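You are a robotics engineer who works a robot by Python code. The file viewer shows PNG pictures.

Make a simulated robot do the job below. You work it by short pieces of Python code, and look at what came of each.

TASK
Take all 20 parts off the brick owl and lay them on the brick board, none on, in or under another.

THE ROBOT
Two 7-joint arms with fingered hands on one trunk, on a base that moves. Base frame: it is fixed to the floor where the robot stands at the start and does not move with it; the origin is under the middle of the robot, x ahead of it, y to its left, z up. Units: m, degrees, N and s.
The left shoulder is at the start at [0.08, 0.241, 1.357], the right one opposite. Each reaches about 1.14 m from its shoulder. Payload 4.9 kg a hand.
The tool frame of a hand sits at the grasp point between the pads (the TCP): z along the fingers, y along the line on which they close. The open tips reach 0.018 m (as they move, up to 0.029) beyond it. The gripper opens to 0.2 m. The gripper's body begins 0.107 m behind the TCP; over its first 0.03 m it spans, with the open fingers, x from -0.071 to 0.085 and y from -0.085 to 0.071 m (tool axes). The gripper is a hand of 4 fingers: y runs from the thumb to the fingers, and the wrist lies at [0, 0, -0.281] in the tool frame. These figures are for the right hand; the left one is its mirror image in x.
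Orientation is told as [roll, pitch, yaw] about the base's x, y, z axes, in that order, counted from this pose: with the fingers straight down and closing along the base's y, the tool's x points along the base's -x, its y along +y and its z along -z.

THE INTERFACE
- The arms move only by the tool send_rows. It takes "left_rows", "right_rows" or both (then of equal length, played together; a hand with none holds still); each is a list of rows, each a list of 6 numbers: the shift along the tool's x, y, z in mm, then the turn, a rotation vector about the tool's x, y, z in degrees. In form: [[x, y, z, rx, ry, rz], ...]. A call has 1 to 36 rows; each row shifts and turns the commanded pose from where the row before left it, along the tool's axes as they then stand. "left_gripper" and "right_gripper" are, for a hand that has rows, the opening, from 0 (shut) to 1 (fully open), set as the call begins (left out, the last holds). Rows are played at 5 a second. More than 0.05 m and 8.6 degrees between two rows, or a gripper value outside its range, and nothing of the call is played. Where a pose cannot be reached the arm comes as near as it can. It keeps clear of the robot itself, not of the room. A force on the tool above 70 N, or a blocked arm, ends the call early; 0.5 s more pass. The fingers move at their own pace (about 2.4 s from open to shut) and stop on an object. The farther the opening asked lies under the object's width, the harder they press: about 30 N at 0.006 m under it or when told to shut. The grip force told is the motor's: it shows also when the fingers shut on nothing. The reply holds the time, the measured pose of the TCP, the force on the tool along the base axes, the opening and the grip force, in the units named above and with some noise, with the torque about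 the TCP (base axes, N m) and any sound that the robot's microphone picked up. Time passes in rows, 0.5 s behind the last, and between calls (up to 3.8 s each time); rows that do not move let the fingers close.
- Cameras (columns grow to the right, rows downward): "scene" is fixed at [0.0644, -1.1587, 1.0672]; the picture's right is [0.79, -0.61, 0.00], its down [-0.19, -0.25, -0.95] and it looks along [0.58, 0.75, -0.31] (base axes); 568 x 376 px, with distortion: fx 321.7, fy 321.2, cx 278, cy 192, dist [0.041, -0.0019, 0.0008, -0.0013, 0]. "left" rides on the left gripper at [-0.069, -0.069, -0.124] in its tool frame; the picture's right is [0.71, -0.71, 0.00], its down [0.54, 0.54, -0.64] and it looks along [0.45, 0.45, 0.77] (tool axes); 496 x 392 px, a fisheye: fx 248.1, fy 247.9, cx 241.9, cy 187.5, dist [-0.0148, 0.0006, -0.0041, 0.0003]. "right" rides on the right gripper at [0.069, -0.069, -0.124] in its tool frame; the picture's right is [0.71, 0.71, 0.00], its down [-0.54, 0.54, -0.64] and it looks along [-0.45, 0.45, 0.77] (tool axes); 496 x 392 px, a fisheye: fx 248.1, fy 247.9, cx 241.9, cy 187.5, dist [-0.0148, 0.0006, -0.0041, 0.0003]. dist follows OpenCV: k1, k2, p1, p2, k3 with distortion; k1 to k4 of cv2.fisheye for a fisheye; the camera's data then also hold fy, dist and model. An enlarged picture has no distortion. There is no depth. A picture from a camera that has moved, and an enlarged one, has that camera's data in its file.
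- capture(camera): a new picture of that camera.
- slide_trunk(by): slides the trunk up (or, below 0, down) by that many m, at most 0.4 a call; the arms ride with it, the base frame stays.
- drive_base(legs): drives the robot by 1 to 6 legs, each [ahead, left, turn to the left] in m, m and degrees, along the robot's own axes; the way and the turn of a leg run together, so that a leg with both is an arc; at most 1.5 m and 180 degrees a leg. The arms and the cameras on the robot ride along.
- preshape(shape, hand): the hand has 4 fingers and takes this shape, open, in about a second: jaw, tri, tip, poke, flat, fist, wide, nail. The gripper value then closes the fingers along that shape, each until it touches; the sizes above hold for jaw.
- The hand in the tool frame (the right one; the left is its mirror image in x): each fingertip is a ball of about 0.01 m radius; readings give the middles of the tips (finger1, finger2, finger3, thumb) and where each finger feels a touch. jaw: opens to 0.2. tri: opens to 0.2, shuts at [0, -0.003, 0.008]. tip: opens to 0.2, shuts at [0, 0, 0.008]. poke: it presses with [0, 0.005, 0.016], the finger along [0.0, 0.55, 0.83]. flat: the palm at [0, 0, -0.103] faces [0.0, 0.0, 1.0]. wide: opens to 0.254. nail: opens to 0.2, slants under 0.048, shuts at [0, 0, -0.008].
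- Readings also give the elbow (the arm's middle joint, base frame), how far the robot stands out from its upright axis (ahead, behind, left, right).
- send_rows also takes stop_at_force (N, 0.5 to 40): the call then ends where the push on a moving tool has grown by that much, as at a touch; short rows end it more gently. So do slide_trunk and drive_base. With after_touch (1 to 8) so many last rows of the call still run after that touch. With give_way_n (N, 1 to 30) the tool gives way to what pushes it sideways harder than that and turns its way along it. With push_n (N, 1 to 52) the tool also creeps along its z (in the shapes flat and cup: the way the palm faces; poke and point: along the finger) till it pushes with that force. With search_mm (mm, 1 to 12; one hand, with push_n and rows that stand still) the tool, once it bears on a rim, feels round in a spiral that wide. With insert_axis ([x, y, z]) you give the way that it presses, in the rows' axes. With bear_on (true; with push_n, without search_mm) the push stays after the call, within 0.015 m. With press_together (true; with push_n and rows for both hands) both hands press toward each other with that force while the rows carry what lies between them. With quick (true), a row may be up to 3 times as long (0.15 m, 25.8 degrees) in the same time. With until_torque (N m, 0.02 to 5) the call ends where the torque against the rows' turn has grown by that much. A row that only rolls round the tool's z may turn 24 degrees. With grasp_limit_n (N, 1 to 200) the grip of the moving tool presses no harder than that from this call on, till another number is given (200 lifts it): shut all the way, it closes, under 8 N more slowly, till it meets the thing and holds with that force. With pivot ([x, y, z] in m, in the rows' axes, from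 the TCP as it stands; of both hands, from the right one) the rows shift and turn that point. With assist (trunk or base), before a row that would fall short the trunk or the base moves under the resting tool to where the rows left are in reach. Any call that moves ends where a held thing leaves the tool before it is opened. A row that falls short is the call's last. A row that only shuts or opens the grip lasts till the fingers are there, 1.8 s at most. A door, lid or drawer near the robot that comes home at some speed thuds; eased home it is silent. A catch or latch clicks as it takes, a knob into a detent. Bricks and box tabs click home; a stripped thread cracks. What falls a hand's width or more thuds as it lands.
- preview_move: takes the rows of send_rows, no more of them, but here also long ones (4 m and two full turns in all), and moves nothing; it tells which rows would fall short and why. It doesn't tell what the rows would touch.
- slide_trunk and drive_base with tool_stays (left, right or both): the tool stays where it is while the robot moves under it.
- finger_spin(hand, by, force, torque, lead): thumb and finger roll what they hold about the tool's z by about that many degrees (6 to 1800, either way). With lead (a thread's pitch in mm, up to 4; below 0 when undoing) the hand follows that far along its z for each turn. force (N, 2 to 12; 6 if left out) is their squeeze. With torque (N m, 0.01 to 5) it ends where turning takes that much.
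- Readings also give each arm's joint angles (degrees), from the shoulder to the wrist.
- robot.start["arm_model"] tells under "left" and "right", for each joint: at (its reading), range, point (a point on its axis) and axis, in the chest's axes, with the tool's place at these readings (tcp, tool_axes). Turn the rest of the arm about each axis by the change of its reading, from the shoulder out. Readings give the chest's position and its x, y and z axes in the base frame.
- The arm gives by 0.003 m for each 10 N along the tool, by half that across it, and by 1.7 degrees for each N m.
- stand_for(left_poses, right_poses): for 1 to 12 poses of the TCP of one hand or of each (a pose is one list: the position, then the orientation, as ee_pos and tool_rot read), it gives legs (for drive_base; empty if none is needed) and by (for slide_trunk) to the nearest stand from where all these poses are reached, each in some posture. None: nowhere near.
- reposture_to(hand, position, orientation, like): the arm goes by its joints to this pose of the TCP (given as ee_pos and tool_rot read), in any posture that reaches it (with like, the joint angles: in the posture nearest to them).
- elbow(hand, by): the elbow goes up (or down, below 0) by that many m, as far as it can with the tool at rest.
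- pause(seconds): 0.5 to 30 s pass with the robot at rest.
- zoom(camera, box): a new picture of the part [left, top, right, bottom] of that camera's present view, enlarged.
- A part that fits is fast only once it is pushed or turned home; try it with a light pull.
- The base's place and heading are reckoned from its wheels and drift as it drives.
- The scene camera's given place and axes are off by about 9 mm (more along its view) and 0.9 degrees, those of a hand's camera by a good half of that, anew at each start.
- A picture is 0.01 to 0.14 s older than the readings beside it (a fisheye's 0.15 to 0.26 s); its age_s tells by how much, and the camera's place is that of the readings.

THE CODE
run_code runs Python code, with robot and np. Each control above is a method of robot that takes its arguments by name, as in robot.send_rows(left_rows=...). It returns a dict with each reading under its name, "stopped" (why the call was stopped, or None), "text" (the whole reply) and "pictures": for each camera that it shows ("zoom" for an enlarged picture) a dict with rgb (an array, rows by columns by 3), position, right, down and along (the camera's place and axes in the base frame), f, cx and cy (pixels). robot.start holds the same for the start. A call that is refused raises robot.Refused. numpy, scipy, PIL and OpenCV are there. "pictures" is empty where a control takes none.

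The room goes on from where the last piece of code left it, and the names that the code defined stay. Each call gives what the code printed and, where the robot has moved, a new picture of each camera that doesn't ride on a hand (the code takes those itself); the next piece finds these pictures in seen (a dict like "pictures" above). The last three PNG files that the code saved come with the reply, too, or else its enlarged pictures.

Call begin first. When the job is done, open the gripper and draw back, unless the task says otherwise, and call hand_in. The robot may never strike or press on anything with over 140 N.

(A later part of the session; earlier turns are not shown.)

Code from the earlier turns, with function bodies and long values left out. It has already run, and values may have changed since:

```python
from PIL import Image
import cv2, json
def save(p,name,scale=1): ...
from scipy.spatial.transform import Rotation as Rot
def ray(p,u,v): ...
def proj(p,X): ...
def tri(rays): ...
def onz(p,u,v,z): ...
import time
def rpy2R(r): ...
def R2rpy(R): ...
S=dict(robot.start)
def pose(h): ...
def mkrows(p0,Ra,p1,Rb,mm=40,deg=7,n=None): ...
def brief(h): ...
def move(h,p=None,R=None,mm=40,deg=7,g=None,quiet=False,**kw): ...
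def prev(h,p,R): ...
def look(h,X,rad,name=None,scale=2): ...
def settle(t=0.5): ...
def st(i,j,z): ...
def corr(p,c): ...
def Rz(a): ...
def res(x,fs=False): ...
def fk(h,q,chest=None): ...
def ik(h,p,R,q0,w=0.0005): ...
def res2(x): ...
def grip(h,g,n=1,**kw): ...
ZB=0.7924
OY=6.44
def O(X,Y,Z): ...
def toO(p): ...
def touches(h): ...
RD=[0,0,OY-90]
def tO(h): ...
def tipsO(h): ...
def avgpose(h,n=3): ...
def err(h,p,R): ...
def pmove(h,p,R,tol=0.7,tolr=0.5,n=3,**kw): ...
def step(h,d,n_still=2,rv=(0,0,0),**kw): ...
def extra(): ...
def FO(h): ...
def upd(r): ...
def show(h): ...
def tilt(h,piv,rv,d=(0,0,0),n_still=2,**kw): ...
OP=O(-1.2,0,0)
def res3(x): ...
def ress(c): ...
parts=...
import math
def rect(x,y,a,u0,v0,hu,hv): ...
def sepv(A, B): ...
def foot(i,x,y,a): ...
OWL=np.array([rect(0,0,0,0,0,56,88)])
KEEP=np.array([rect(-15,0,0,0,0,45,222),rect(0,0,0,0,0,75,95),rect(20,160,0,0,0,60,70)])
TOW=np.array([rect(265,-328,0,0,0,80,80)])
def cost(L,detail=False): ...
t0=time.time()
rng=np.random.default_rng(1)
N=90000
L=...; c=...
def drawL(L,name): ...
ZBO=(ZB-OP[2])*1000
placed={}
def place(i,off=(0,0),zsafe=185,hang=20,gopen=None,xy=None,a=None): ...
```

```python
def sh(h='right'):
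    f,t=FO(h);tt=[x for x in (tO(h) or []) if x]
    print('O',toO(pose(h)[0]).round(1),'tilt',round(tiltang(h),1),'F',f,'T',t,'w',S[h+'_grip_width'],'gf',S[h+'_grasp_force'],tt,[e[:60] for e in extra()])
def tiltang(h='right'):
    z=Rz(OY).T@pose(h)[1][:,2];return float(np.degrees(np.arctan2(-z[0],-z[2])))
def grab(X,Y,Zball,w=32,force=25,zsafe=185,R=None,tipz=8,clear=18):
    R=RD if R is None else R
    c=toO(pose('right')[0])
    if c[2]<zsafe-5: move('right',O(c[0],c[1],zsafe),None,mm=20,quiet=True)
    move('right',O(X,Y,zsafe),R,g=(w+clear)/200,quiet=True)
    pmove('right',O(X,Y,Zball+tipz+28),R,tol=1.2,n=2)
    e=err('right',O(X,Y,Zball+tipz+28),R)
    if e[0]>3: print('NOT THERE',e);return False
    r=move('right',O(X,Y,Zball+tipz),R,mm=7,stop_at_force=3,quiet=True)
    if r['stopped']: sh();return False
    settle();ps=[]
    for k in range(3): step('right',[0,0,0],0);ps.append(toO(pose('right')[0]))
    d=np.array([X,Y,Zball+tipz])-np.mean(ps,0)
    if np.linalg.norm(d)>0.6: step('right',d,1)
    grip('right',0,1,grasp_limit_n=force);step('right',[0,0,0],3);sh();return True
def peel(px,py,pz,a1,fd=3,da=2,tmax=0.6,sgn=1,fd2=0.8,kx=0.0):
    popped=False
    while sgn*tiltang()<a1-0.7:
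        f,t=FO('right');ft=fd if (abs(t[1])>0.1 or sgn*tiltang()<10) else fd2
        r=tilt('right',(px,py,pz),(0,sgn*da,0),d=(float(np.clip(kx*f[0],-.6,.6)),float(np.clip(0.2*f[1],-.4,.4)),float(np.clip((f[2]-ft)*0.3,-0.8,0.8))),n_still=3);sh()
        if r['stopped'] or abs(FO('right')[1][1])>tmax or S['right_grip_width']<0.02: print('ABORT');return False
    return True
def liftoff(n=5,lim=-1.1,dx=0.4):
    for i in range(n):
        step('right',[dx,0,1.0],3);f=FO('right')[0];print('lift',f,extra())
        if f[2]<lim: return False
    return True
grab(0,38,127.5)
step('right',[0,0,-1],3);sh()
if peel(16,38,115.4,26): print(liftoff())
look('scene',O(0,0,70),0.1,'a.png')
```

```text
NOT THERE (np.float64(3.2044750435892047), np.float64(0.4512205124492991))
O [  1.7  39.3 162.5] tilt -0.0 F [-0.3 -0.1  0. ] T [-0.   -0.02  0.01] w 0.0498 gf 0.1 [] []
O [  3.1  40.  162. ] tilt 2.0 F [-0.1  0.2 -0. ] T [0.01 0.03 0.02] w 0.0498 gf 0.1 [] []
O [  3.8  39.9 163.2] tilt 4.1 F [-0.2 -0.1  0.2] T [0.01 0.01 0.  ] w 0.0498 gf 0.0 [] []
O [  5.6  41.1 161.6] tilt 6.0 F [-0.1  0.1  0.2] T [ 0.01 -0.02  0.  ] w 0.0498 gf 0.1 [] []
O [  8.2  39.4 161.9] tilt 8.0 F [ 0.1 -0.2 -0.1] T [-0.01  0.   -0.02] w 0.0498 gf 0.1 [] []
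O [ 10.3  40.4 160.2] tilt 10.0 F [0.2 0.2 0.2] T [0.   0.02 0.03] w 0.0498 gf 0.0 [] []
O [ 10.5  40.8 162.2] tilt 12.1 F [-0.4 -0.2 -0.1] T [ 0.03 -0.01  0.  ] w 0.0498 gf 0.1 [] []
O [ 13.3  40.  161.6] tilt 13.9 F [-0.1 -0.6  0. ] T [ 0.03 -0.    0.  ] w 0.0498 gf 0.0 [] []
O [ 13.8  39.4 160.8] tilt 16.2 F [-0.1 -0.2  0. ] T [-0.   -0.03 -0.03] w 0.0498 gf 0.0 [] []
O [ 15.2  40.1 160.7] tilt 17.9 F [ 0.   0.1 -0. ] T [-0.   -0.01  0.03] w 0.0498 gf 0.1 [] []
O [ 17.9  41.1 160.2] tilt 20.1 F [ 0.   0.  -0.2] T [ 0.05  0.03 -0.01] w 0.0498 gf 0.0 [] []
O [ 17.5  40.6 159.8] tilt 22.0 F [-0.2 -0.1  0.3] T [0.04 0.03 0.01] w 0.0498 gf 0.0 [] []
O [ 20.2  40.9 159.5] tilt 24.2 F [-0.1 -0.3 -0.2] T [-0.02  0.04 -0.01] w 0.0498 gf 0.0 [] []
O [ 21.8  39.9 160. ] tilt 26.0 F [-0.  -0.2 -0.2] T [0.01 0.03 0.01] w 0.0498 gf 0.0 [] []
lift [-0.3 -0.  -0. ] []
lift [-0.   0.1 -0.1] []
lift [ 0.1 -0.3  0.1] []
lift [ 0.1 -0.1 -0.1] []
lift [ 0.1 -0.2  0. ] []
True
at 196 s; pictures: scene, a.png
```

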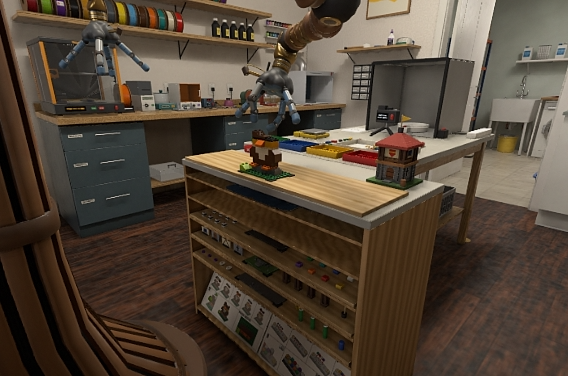

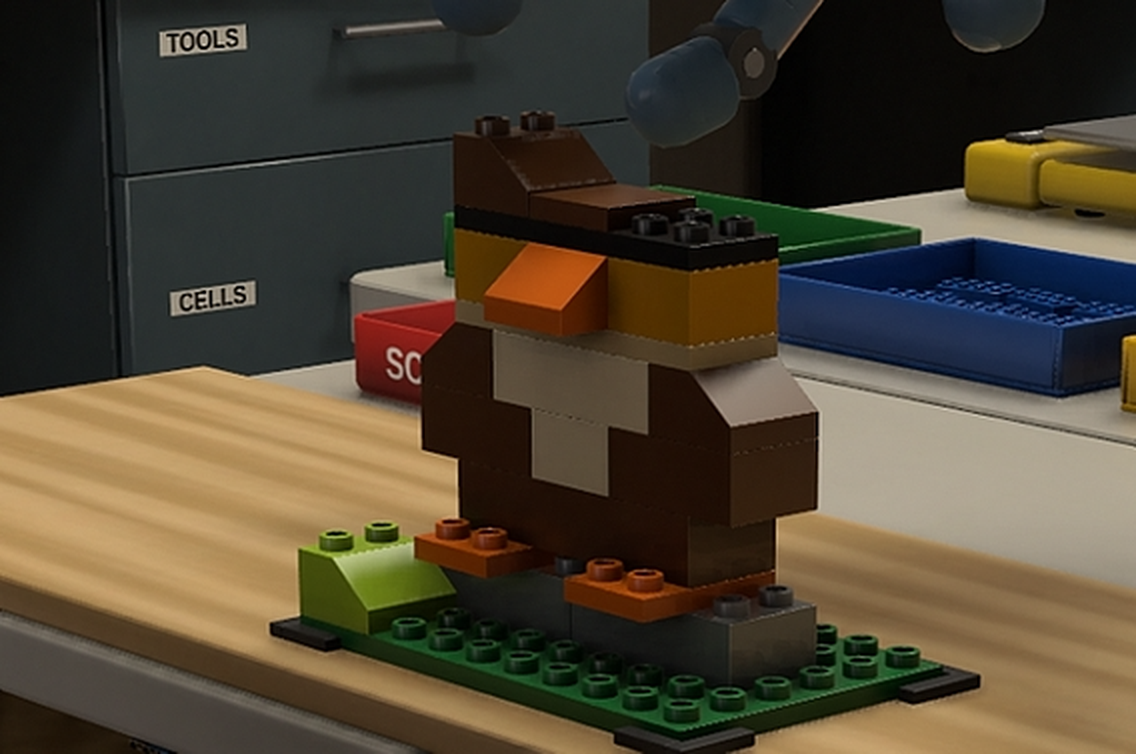

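```python
EST={h:[pose(h)[0],pose(h)[1],1.0] for h in('left','right')}
def resync(h): EST[h]=[pose(h)[0],pose(h)[1],1.0]
def fuse(h):
    p,R,v=EST[h];m,Rm=pose(h)
    if np.linalg.norm(m-p)>0.006 and np.linalg.norm(S[h+'_contact_force'])<4: print('resync',h,(m-p)*1000);resync(h);return
    if np.linalg.norm(S.get(h+'_mean force') or S[h+'_contact_force'])>2.5 or S[h+'_grasp_force']>3 and np.linalg.norm(S[h+'_wrist_torque'])>0.08: return
    k=v/(v+1);EST[h]=[p+k*(m-p),R@Rot.from_rotvec(k*Rot.from_matrix(R.T@Rm).as_rotvec()).as_matrix(),v*(1-k)+0.04]
def send(h,rows,g=None,**kw):
    a={h+'_rows':[[float(x) for x in r] for r in rows]}
    if g is not None: a[h+'_gripper']=float(g)
    r=upd(robot.send_rows(**a,**kw))
    if r['stopped'] or 'push_n' in kw: resync(h);return r
    p,R,v=EST[h]
    for w in rows: p=p+R@np.array(w[:3])/1000;R=R@Rot.from_rotvec(np.radians(w[3:])).as_matrix()
    EST[h]=[p,R,v]
    if np.abs(rows[-1]).max()<2.5: fuse(h)
    elif np.linalg.norm(pose(h)[0]-p)>0.008: print('fell short?',h,(pose(h)[0]-p)*1000,extra());settle();resync(h)
    return r
def move(h,p=None,R=None,mm=40,deg=7,g=None,quiet=True,still=1,**kw):
    p0,Ra,_=EST[h];p=p0 if p is None else np.array(p,float)
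    if R is None: R=Ra
    elif np.shape(R)==(3,): R=rpy2R(R)
    rows=mkrows(p0,Ra,p,R,mm,deg)+[[0]*6]*still
    for i in range(0,len(rows),36):
        r=send(h,rows[i:i+36],g,**kw)
        if r['stopped']: break
    if not quiet: brief(h)
    return r
def pmove(h,p,R,tol=0.5,tolr=0.3,n=3,**kw):
    p=np.array(p,float)
    if np.shape(R)==(3,): R=rpy2R(R)
    for i in range(n):
        r=move(h,p,R,still=2,**kw)
        if r['stopped']: break
        if np.linalg.norm(EST[h][0]-p)*1000<tol and np.degrees(Rot.from_matrix(EST[h][1].T@R).magnitude())<tolr: break
    return r
def step(h,d,n_still=2,rv=(0,0,0),**kw):
    R=EST[h][1];row=list(R.T@(Rz(OY)@np.array(d,float)))+list(R.T@(Rz(OY)@np.array(rv,float)))
    return send(h,[row]+[[0]*6]*n_still,**kw)
def tilt(h,piv,rv,d=(0,0,0),n_still=2,**kw):
    p=EST[h][0];Q=Rot.from_rotvec(np.radians(Rz(OY)@np.array(rv,float))).as_matrix();c=O(*piv)
    return step(h,Rz(OY).T@((c+Q@(p-c)-p)*1000)+np.array(d,float),n_still,rv,**kw)
def grip(h,g,n=1,**kw): return send(h,[[0]*6]*n,g,**kw)
def grab(X,Y,Zball,w=32,force=25,zsafe=185,R=None,tipz=8,clear=18,close=True):
    R=RD if R is None else R
    c=toO(EST['right'][0])
    if c[2]<zsafe-5: move('right',O(c[0],c[1],zsafe),None,mm=20)
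    move('right',O(X,Y,zsafe),R,g=(w+clear)/200,still=2)
    for dz in(32,25): pmove('right',O(X,Y,Zball+tipz+dz),R,n=2)
    e=err('right',O(X,Y,Zball+tipz+25),R);assert e[0]<4.5,('NOT THERE',e)
    r=move('right',O(X,Y,Zball+tipz),R,mm=7,stop_at_force=3,still=2)
    if r['stopped']: sh();raise Exception('touched on the way down')
    pmove('right',O(X,Y,Zball+tipz),R,n=2,tol=0.4)
    if close:
        grip('right',0,1,grasp_limit_n=force);step('right',[0,0,0],3);sh()
        assert abs(S['right_grip_width']*1000-(w-4.5))<4,'width'
def place(i,off=(0,0),zsafe=185,hang=18,gopen=None,xy=None,a=None,tipz=None):
    x,y,a0=L[i]
    if xy is not None: x,y=xy
    if a is None: a=a0
    d=Rz(a)@np.array([off[0],off[1],0]);x-=d[0];y-=d[1];R=[0,0,OY-90+a]
    c=toO(EST['right'][0])
    if c[2]<zsafe-5: r=move('right',O(c[0],c[1],zsafe),None,mm=20);assert not r['stopped'],r['stopped']
    r=move('right',O(x,y,zsafe),R,still=2);assert not r['stopped'],r['stopped']
    pmove('right',O(x,y,ZBO+hang+32),R,tol=1,n=2);e=err('right',O(x,y,ZBO+hang+32),R);assert e[0]<5 and e[1]<1.5,e
    move('right',O(x,y,ZBO+hang+5),R,mm=10,stop_at_force=3,still=0)
    if not S['stopped']: move('right',O(x,y,ZBO+hang-6),R,mm=1.5,stop_at_force=2,still=0)
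    sh();z=toO(pose('right')[0])[2];assert z<ZBO+hang+4.5,'HIGH STOP'
    if gopen is None: gopen=(parts[i][1]+16)/200
    grip('right',gopen,4);print(S['right_grip_width'],extra())
    move('right',O(x,y,ZBO+hang+14),R,mm=6)
    for k in range(2):
        if not move('right',O(x,y,zsafe),R,still=2)['stopped']: break
    placed[parts[i][0]]=(x+d[0],y+d[1],a)
grab(0,38,127.5)
step('right',[0,0,-1],3);sh()
if peel(16,38,115.4,26): print(liftoff())
look('scene',O(0,0,70),0.1,'a.png')
```

```text
O [ -0.7  39.1 135.9] tilt -0.1 F [ 0.2 -0.3 -0.1] T [0.   0.   0.03] w 0.0287 gf 24.8 [[16.5, 39.1, 128.8], [-15.7, 39.4, 128.8]] []
O [ -0.2  38.3 135.2] tilt -0.1 F [-0.4  1.5  0.9] T [ 0.03 -0.02 -0.03] w 0.0288 gf 25.5 [[17.4, 38.1, 128.6], [-15.6, 39.0, 128.1]] []
O [  0.7  38.  135.1] tilt 1.6 F [ 0.4 -0.   0.4] T [-0.   -0.1   0.01] w 0.029 gf 25.0 [[17.2, 38.4, 127.0], [-14.5, 38.6, 128.3]] []
O [  2.4  38.1 135.2] tilt 3.7 F [-0.1  0.5  1.2] T [-0.03 -0.15 -0.02] w 0.0296 gf 24.6 [[17.8, 38.2, 126.9], [-13.8, 37.9, 129.3]] []
O [  2.8  38.2 135.2] tilt 5.6 F [-0.5  0.5  3.5] T [-0.   -0.19  0.02] w 0.0296 gf 25.1 [[18.5, 38.8, 127.2], [-13.9, 38.7, 129.6]] []
O [  3.3  38.  135.2] tilt 7.4 F [-0.4  1.1  3.1] T [-0.01 -0.21  0.01] w 0.0303 gf 25.0 [[18.3, 38.0, 126.3], [-14.0, 38.3, 130.7]] ['heard: pop']
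O [  3.7  39.  135.1] tilt 9.6 F [ 0.1 -0.3  2.1] T [-0.01 -0.14  0.01] w 0.0296 gf 25.2 [[17.2, 39.4, 126.1], [-13.0, 38.8, 131.5]] []
O [  3.7  39.  135.6] tilt 11.4 F [-0.4 -1.5  3.7] T [-0.02 -0.27 -0.01] w 0.0296 gf 25.0 [[16.9, 39.5, 125.7], [-13.2, 38.9, 132.3]] []
O [  5.2  38.7 137.7] tilt 13.8 F [-1.1 -0.   4.7] T [ 0.01 -0.09  0.  ] w 0.0296 gf 25.3 [[18.6, 38.5, 127.8], [-11.2, 38.2, 134.8]] []
O [  4.8  39.2 137.6] tilt 16.0 F [-1.2  0.6  3. ] T [ 0.01 -0.02  0.01] w 0.0293 gf 24.8 [[19.3, 39.7, 126.4], [-11.3, 38.4, 134.9]] []
O [  5.7  37.1 139.1] tilt 17.6 F [-0.1  1.9  1.3] T [ 0.02 -0.05  0.  ] w 0.0293 gf 24.9 [[19.8, 36.5, 127.3], [-10.4, 37.3, 136.7]] []
O [  7.   38.3 140. ] tilt 19.9 F [-0.1  0.   1.7] T [-0.01 -0.01  0.  ] w 0.0294 gf 25.2 [[21.5, 38.4, 127.1], [-8.8, 38.6, 137.6]] []
O [  7.5  39.  139.4] tilt 21.9 F [ 0.7 -1.1  2.3] T [ 0.01 -0.01 -0.02] w 0.0294 gf 25.1 [[20.6, 39.5, 126.7], [-7.3, 38.3, 137.8]] []
O [  9.5  38.5 139.6] tilt 23.9 F [ 0.8 -1.   0.8] T [0.   0.03 0.  ] w 0.0293 gf 24.7 [[21.3, 38.1, 127.5], [-6.5, 39.3, 139.4]] []
O [  9.9  38.3 140.1] tilt 26.0 F [0.2 0.1 0.4] T [-0.   -0.02 -0.01] w 0.0293 gf 25.0 [[22.5, 38.4, 126.2], [-5.2, 38.5, 139.9]] []
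lift [ 0.1 -0.1  0.4] []
lift [-0.1  0.4 -0.2] []
lift [-0.1  0.   0.4] []
lift [ 0.1 -0.2  0.3] []
lift [-0.   0.   0.2] []
True
at 223 s; pictures: scene, a.png
```

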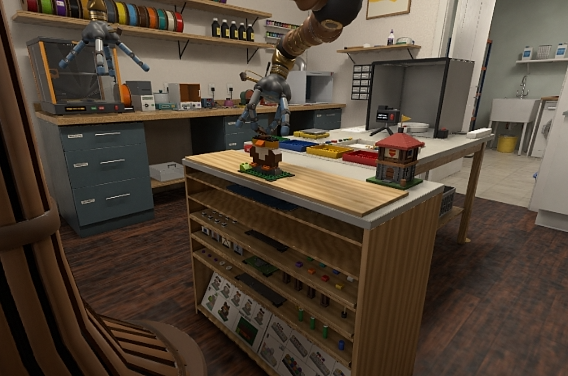

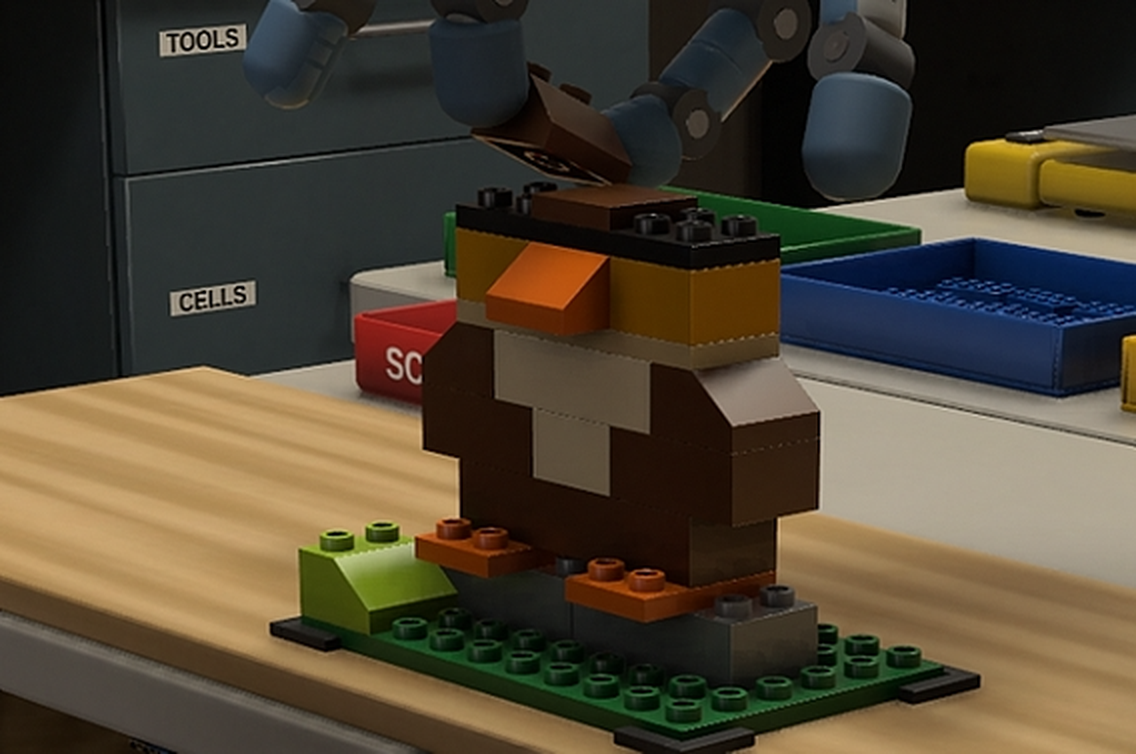

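```python
place(1,(0,-6),hang=20)
look('right',O(L[1,0],L[1,1],0),0.08,'a.png',1)
def RT(t,a=0): return Rot.from_rotvec(np.radians(Rz(OY)@np.array([0,t,0.]))).as_matrix()@rpy2R([0,0,OY-90+a])
grab(0,0,118.8,R=RT(-2),zsafe=175)
look('scene',O(0,0,112),0.045,'b.png')
look('right',O(0,0,115),0.04,'c.png')
```

```text
O [-41.5 246.   13.6] tilt -0.0 F [-0.4  0.4  0.7] T [-0.03 -0.01  0.01] w 0.0295 gf 25.6 [[-41.8, 262.9, 6.7], [-41.9, 230.2, 6.1]] ['stopped in row 8 (right hand): the force on the tool changed']
0.0491 []
O [ -0.4   0.8 127.7] tilt -1.9 F [-0.4  0.2 -0.4] T [0.   0.02 0.05] w 0.0271 gf 24.5 [[15.7, 1.6, 120.5], [-14.0, 1.0, 118.4]] []
at 247 s; pictures: scene, a.png, b.png, c.png
```

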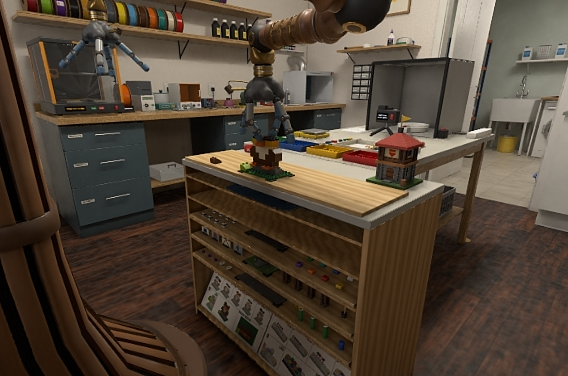

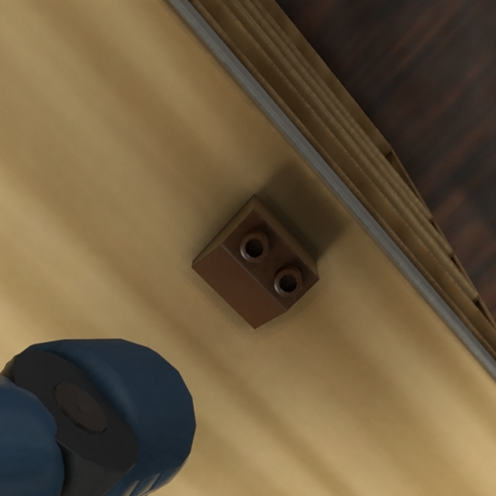

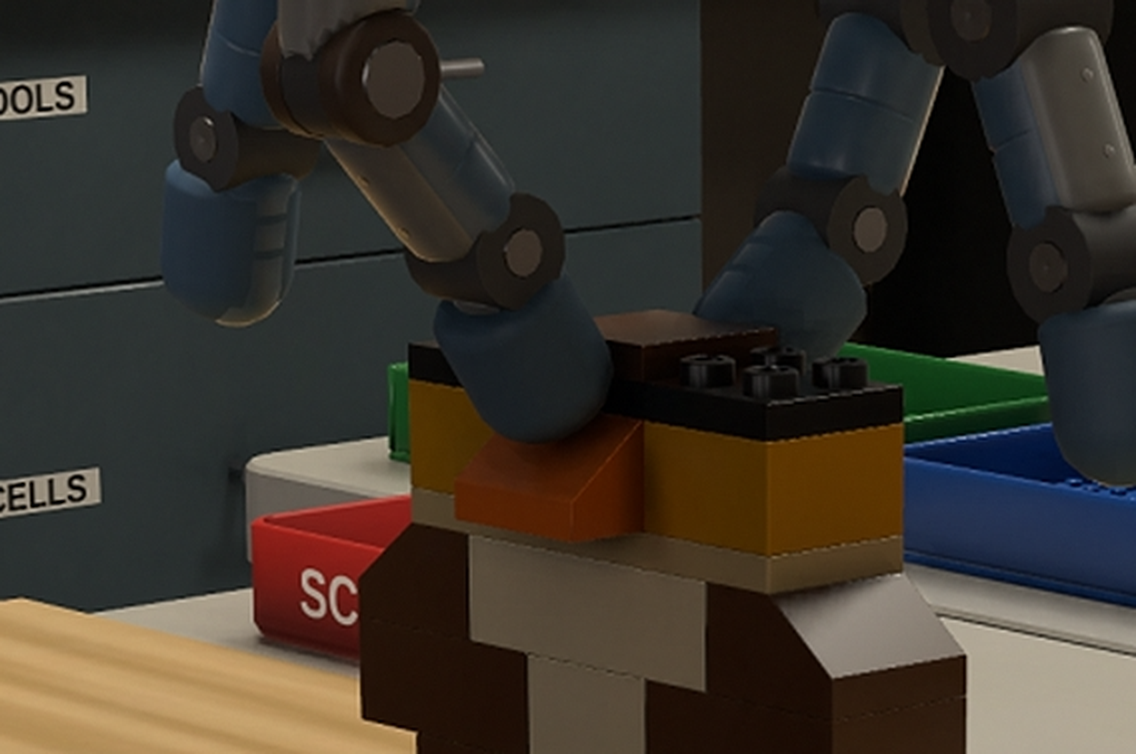

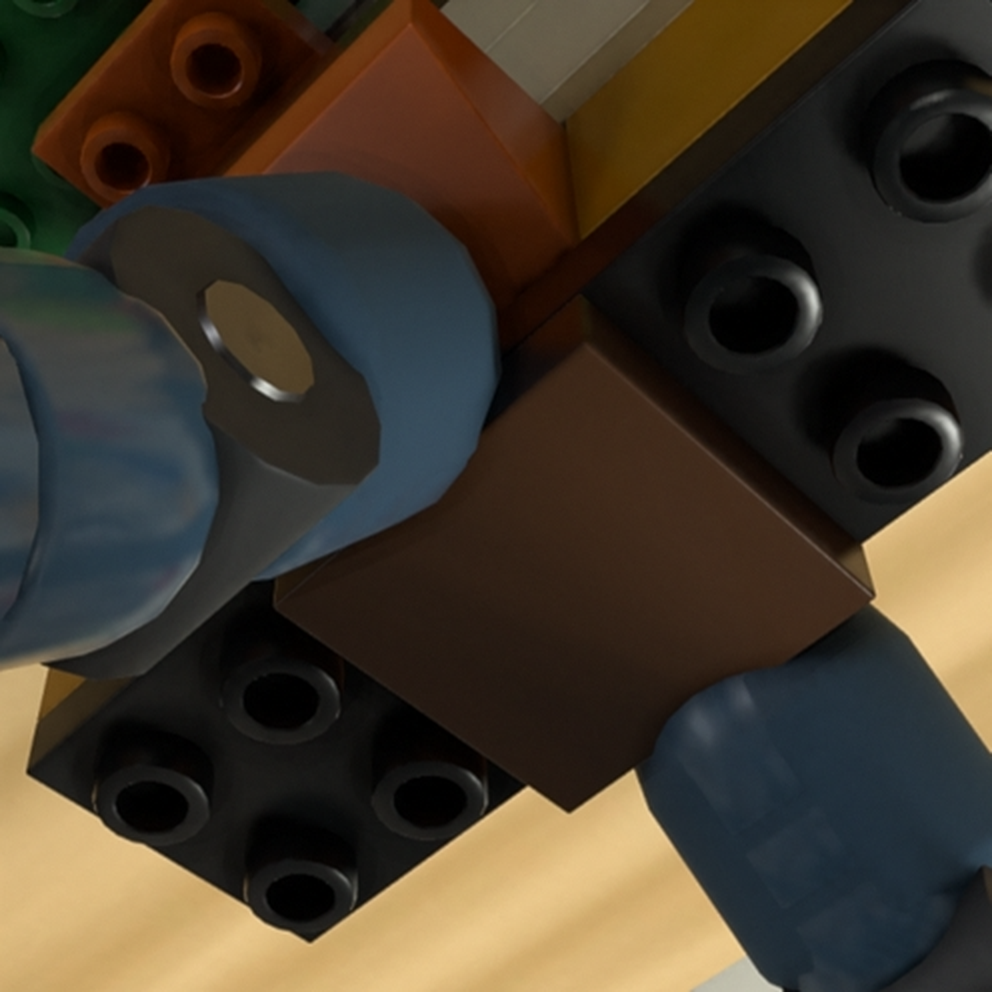

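```python
step('right',[0,0,-0.8],3);sh()
peel(16.3,0,115.4,10,fd=2)
look('scene',O(0,0,112),0.045,'b.png')
look('right',O(0,0,115),0.04,'c.png')
```

```text
O [  0.6   0.5 127.1] tilt -1.9 F [-0.7 -0.5  0. ] T [ 0.03  0.11 -0.04] w 0.0271 gf 24.9 [[18.6, 0.3, 121.0], [-13.3, 0.9, 119.2]] []
O [  0.3   0.7 126.9] tilt 0.1 F [-0.1 -0.2 -0.1] T [-0.   -0.04 -0.03] w 0.0271 gf 25.0 [[17.0, 1.0, 120.1], [-14.1, 0.4, 119.1]] []
O [  0.8   0.3 126.7] tilt 1.9 F [ 0.9 -0.3  0.2] T [-0.01 -0.11  0.03] w 0.0271 gf 25.5 [[17.1, 0.2, 119.1], [-14.5, -0.7, 119.6]] []
O [  0.2  -0.7 127.3] tilt 3.5 F [ 0.8 -0.1 -0.1] T [ 0.01 -0.16  0.  ] w 0.0271 gf 25.0 [[16.6, -0.4, 119.7], [-15.2, -1.0, 119.9]] ['heard: pop']
O [  1.5   0.5 126.5] tilt 5.6 F [ 1.3 -0.2  0.1] T [ 0.01 -0.13  0.03] w 0.0275 gf 25.1 [[16.4, 0.2, 117.9], [-13.8, 0.3, 120.2]] []
O [  1.7   0.2 126.2] tilt 7.6 F [ 0.9 -0.5  0. ] T [-0.04 -0.19  0.02] w 0.0276 gf 24.8 [[16.8, 0.4, 117.3], [-14.3, 0.4, 121.2]] []
O [  2.1  -0.  126.4] tilt 9.6 F [ 0.9 -1.2  0.4] T [ 0.   -0.15  0.  ] w 0.0283 gf 24.7 [[16.7, -0.1, 116.5], [-13.4, 0.4, 122.1]] []
at 254 s; pictures: scene, b.png, c.png
```

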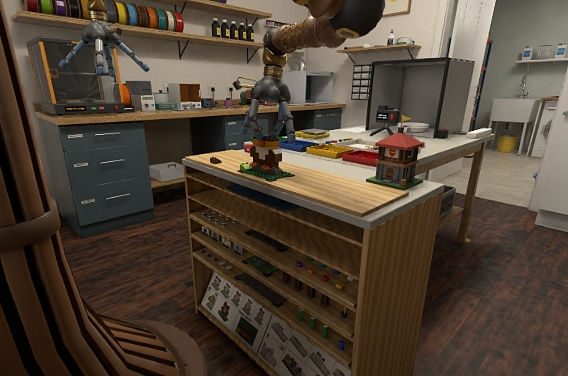

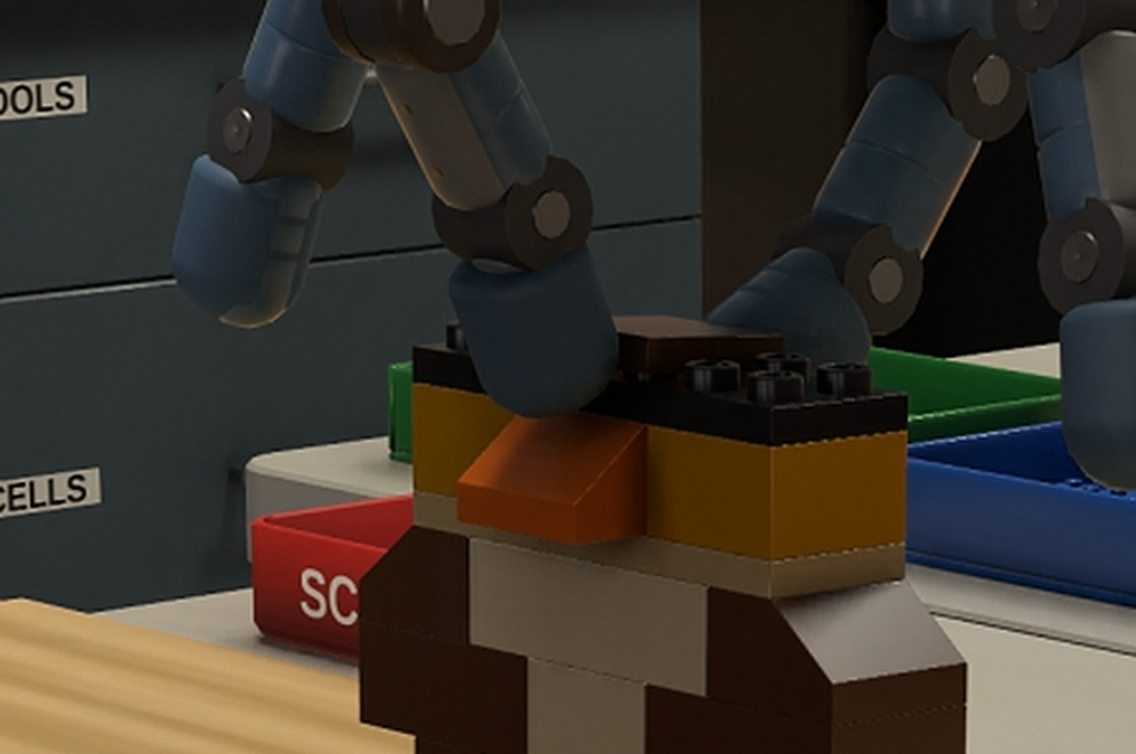

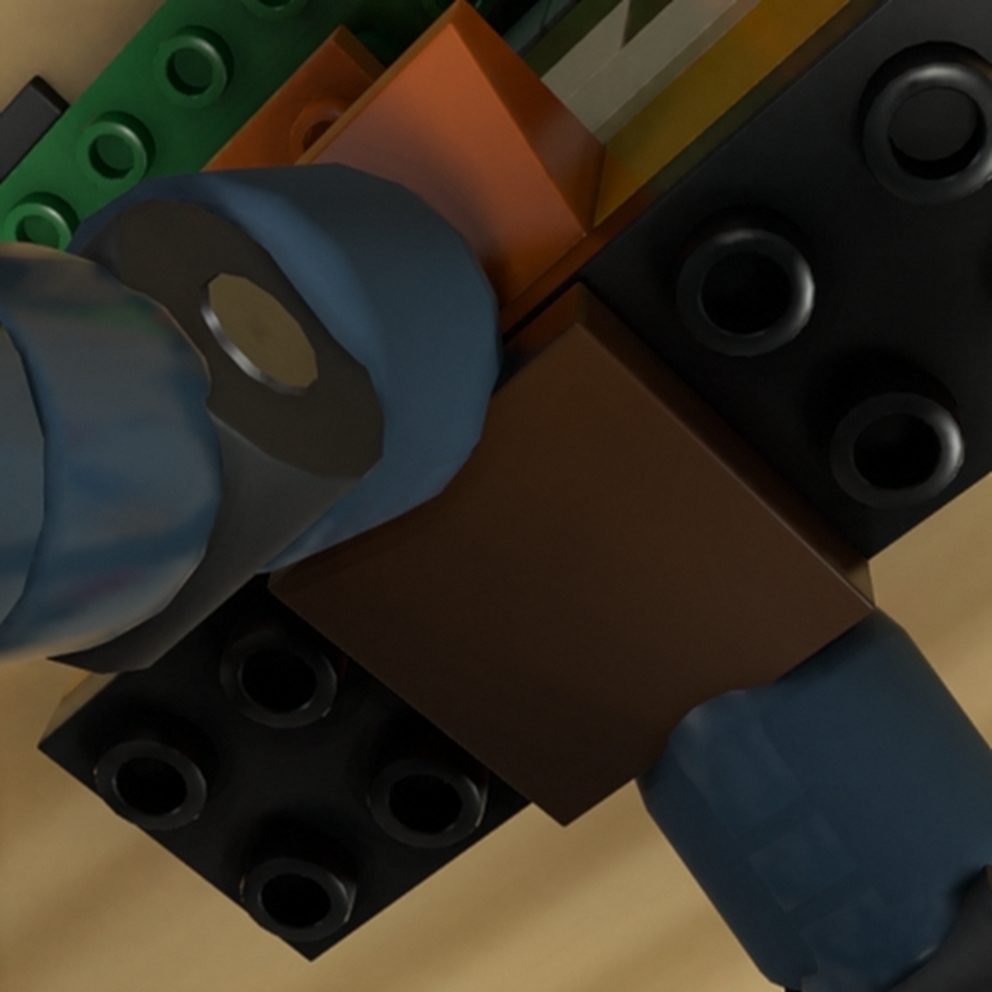

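```python
if peel(16.5,0,115.4,26,fd=0.7,fd2=0.5): print(liftoff())
look('scene',O(0,0,70),0.1,'a.png')
look('right',O(8,0,122),0.04,'c.png')
```

```text
O [  2.3  -0.  126.6] tilt 11.7 F [ 0.6 -1.4  0.1] T [-0.04 -0.17  0.01] w 0.028 gf 24.7 [[16.0, -0.1, 116.7], [-13.2, 0.6, 122.7]] []
O [  2.7   1.1 126.8] tilt 14.0 F [-0.  -0.5  1.6] T [ 0.01 -0.06  0.01] w 0.028 gf 25.1 [[16.2, 1.0, 115.9], [-13.4, 1.1, 123.7]] []
O [  2.7   0.9 127.3] tilt 15.9 F [-0.4  0.3  1.4] T [-0.   -0.04  0.02] w 0.028 gf 24.8 [[16.8, 1.3, 115.6], [-13.8, 0.3, 125.2]] []
O [  3.4  -0.  128.7] tilt 17.8 F [-0.6  0.4  1.3] T [ 0.01 -0.05 -0.01] w 0.028 gf 24.9 [[17.5, 0.1, 117.2], [-12.7, -0.1, 126.8]] []
O [  3.1  -0.1 128.4] tilt 19.8 F [-0.8  1.1  1.7] T [ 0.03 -0.09  0.  ] w 0.0271 gf 24.6 [[16.4, -0.3, 116.4], [-13.7, -0.5, 127.0]] []
O [  4.8   0.6 130.5] tilt 21.7 F [ 0.1 -0.4  2. ] T [ 0.04 -0.1   0.03] w 0.0275 gf 24.7 [[18.8, 1.3, 117.5], [-11.2, -0.1, 129.2]] []
O [  4.9   0.4 131. ] tilt 24.0 F [-0.2  0.1  2. ] T [ 0.07 -0.02 -0.02] w 0.0277 gf 24.7 [[20.3, -0.3, 117.5], [-10.7, 0.4, 130.9]] []
O [  6.2  -1.2 130.9] tilt 25.8 F [0.5 0.4 0.7] T [-0.04 -0.05 -0.01] w 0.0276 gf 24.6 [[20.5, -1.1, 117.4], [-8.4, -0.5, 129.6]] []
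lift [ 0.2 -0.1  0.1] []
lift [ 0.3 -0.3  0. ] []
lift [ 0.1  0.  -0. ] []
lift [-0.1  0.  -0.3] []
lift [-0.1 -0.5 -0. ] []
True
at 266 s; pictures: scene, a.png, c.png
```

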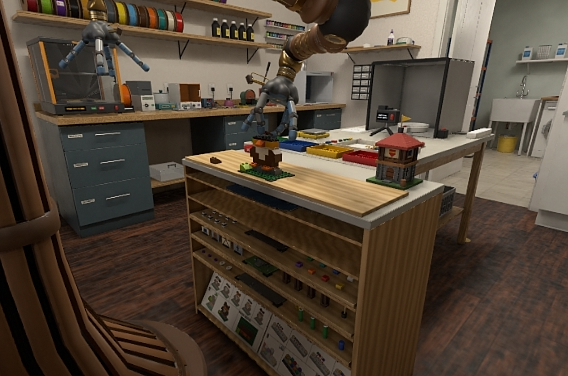

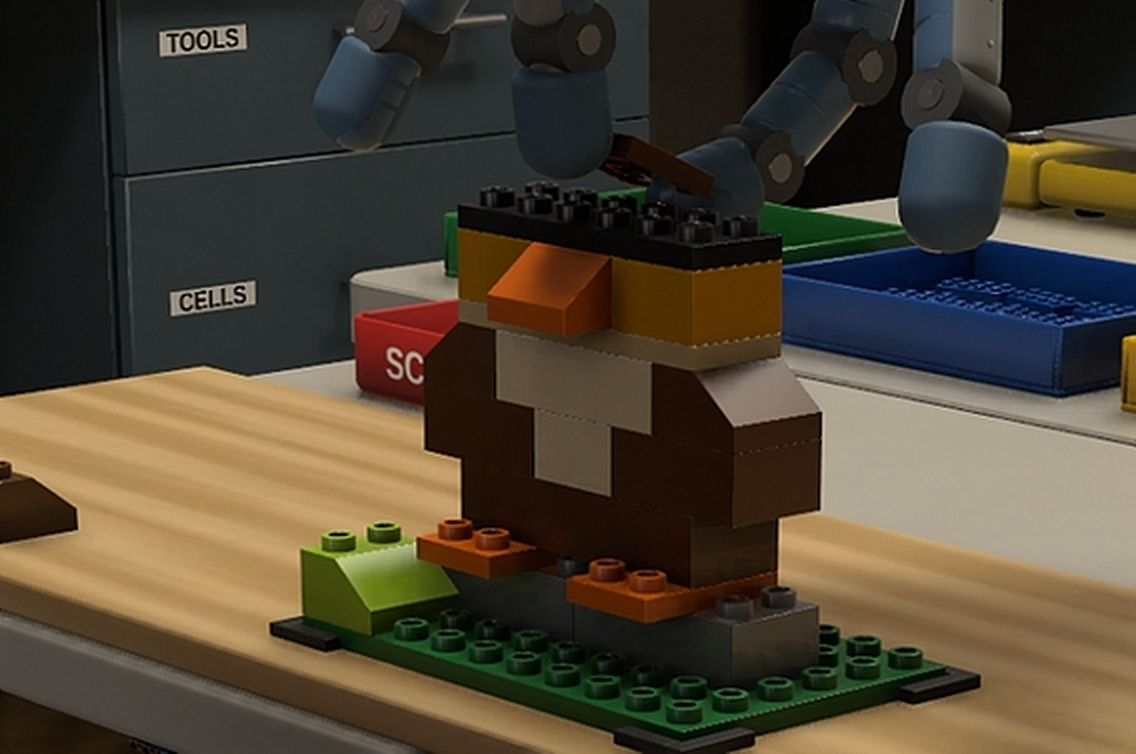

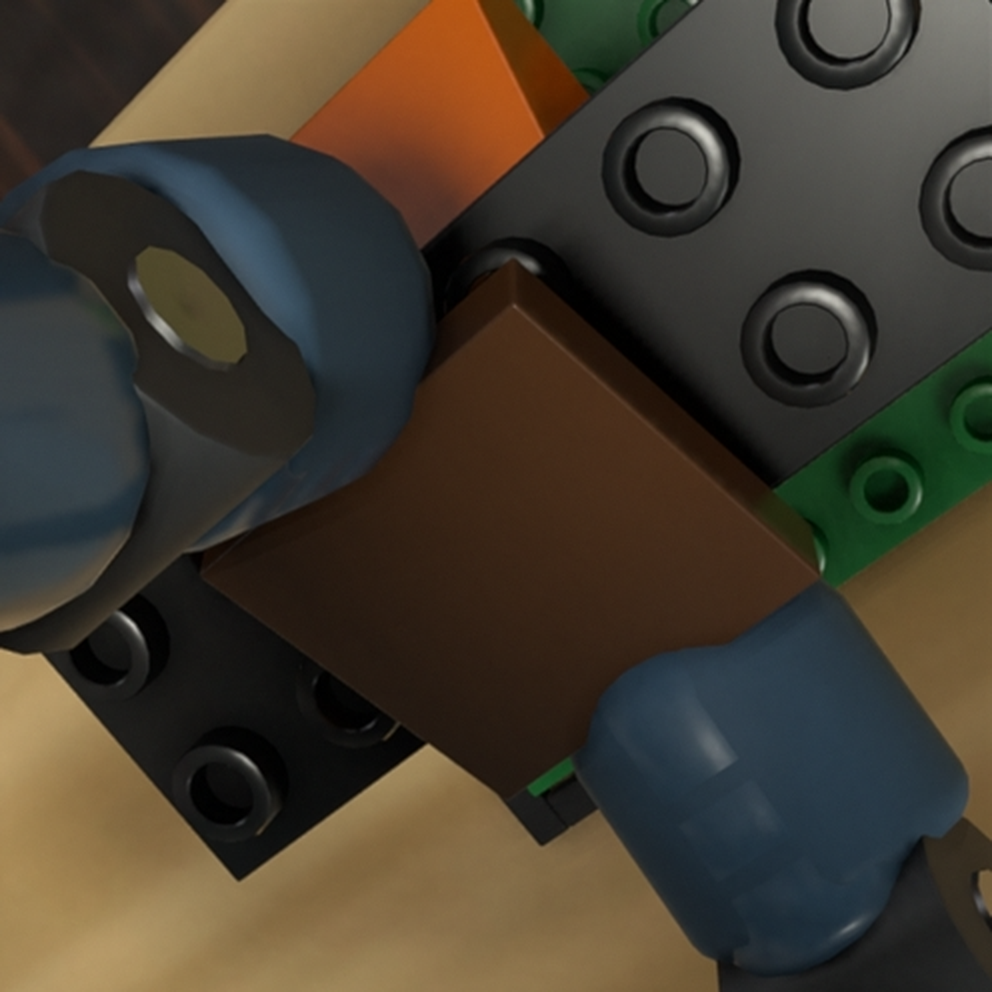

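```python
place(2,(0,0),hang=18,zsafe=170)
look('right',O(L[2,0],L[2,1],0),0.08,'a.png',1)
grab(0.8,-31,112.6,R=RT(-2),zsafe=170,force=30)
look('scene',O(0,0,70),0.1,'b.png')
look('right',O(0,-30,110),0.04,'c.png')
```

```text
O [127.    8.4  13.4] tilt 0.3 F [-0.1 -0.6  1.3] T [0.   0.01 0.01] w 0.0276 gf 25.2 [[143.6, 2.3, 6.3], [114.1, 11.8, 5.4]] ['stopped in row 5 (right hand): the force on the tool changed']
0.0429 []
O [  1.6 -30.6 120.6] tilt -1.9 F [-0.1  0.7 -0.1] T [ 0.03 -0.    0.02] w 0.0278 gf 29.6 [[17.1, -30.5, 112.8], [-14.3, -31.0, 112.6]] []
at 286 s; pictures: scene, a.png, b.png, c.png
```

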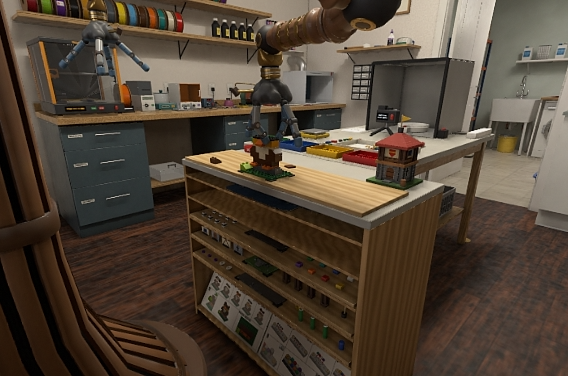

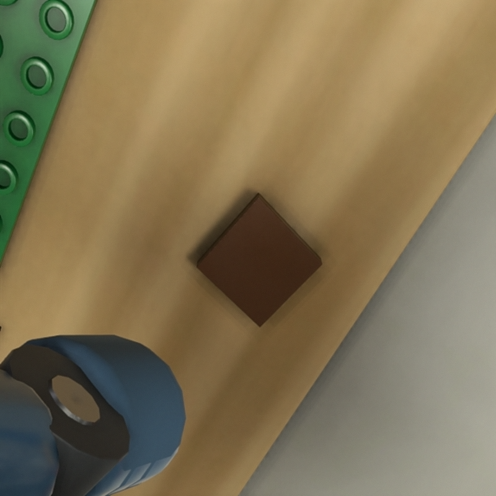

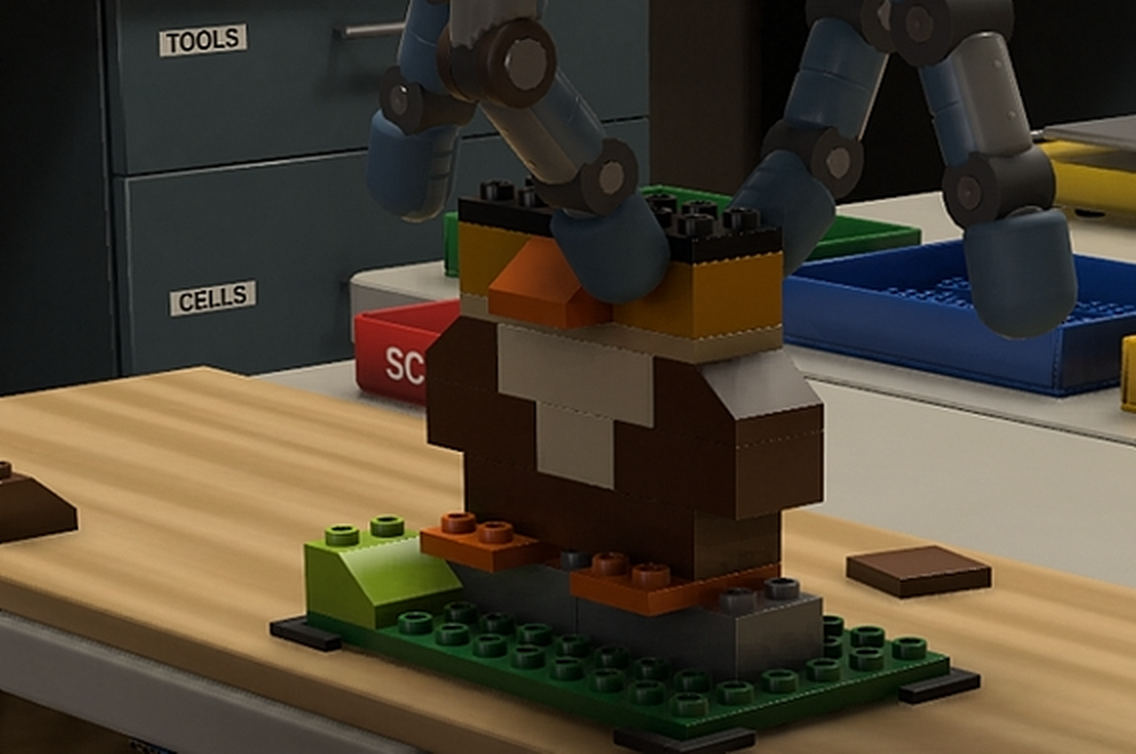

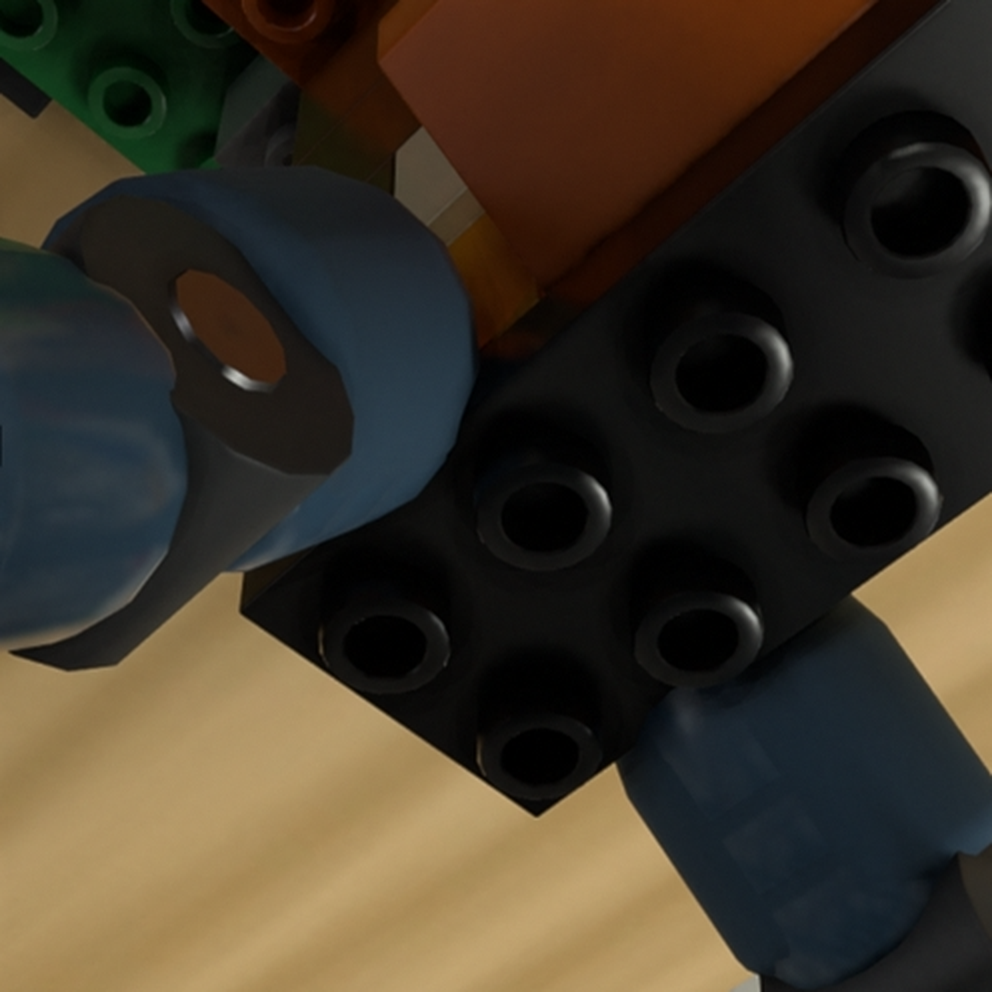

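```python
def basepic(name=None):
    z=robot.zoom(camera='scene',box=[234,150,298,186])['pictures']['zoom']
    if name: save(z,name,2)
    return z
b0=basepic('a.png')
for i in range(4):
    step('right',[0,0,-0.8],3);sh()
    if FO('right')[0][2]>2.5: break
b1=basepic('b.png')
```

```text
O [  1.  -31.  119.9] tilt -1.9 F [-0.3  0.6  0.2] T [ 0.01 -0.01  0.01] w 0.0278 gf 29.6 [[16.2, -31.0, 112.5], [-14.4, -30.3, 111.6]] []
O [  2.  -30.2 119.5] tilt -1.8 F [0.3 0.2 0. ] T [-0.01 -0.03  0.  ] w 0.0278 gf 30.2 [[17.5, -29.6, 111.6], [-13.8, -29.5, 111.2]] []
O [  1.8 -31.2 119.8] tilt -1.9 F [0.7 0.4 0.2] T [ 0.01 -0.02  0.02] w 0.0278 gf 30.1 [[17.3, -30.9, 112.9], [-13.8, -31.3, 111.3]] []
O [  0.3 -32.3 118.6] tilt -1.9 F [1.5 0.7 1.6] T [ 0.03 -0.   -0.03] w 0.0278 gf 30.4 [[17.0, -32.3, 109.6], [-15.6, -31.9, 110.6]] []
at 290 s; pictures: scene, a.png, b.png
```

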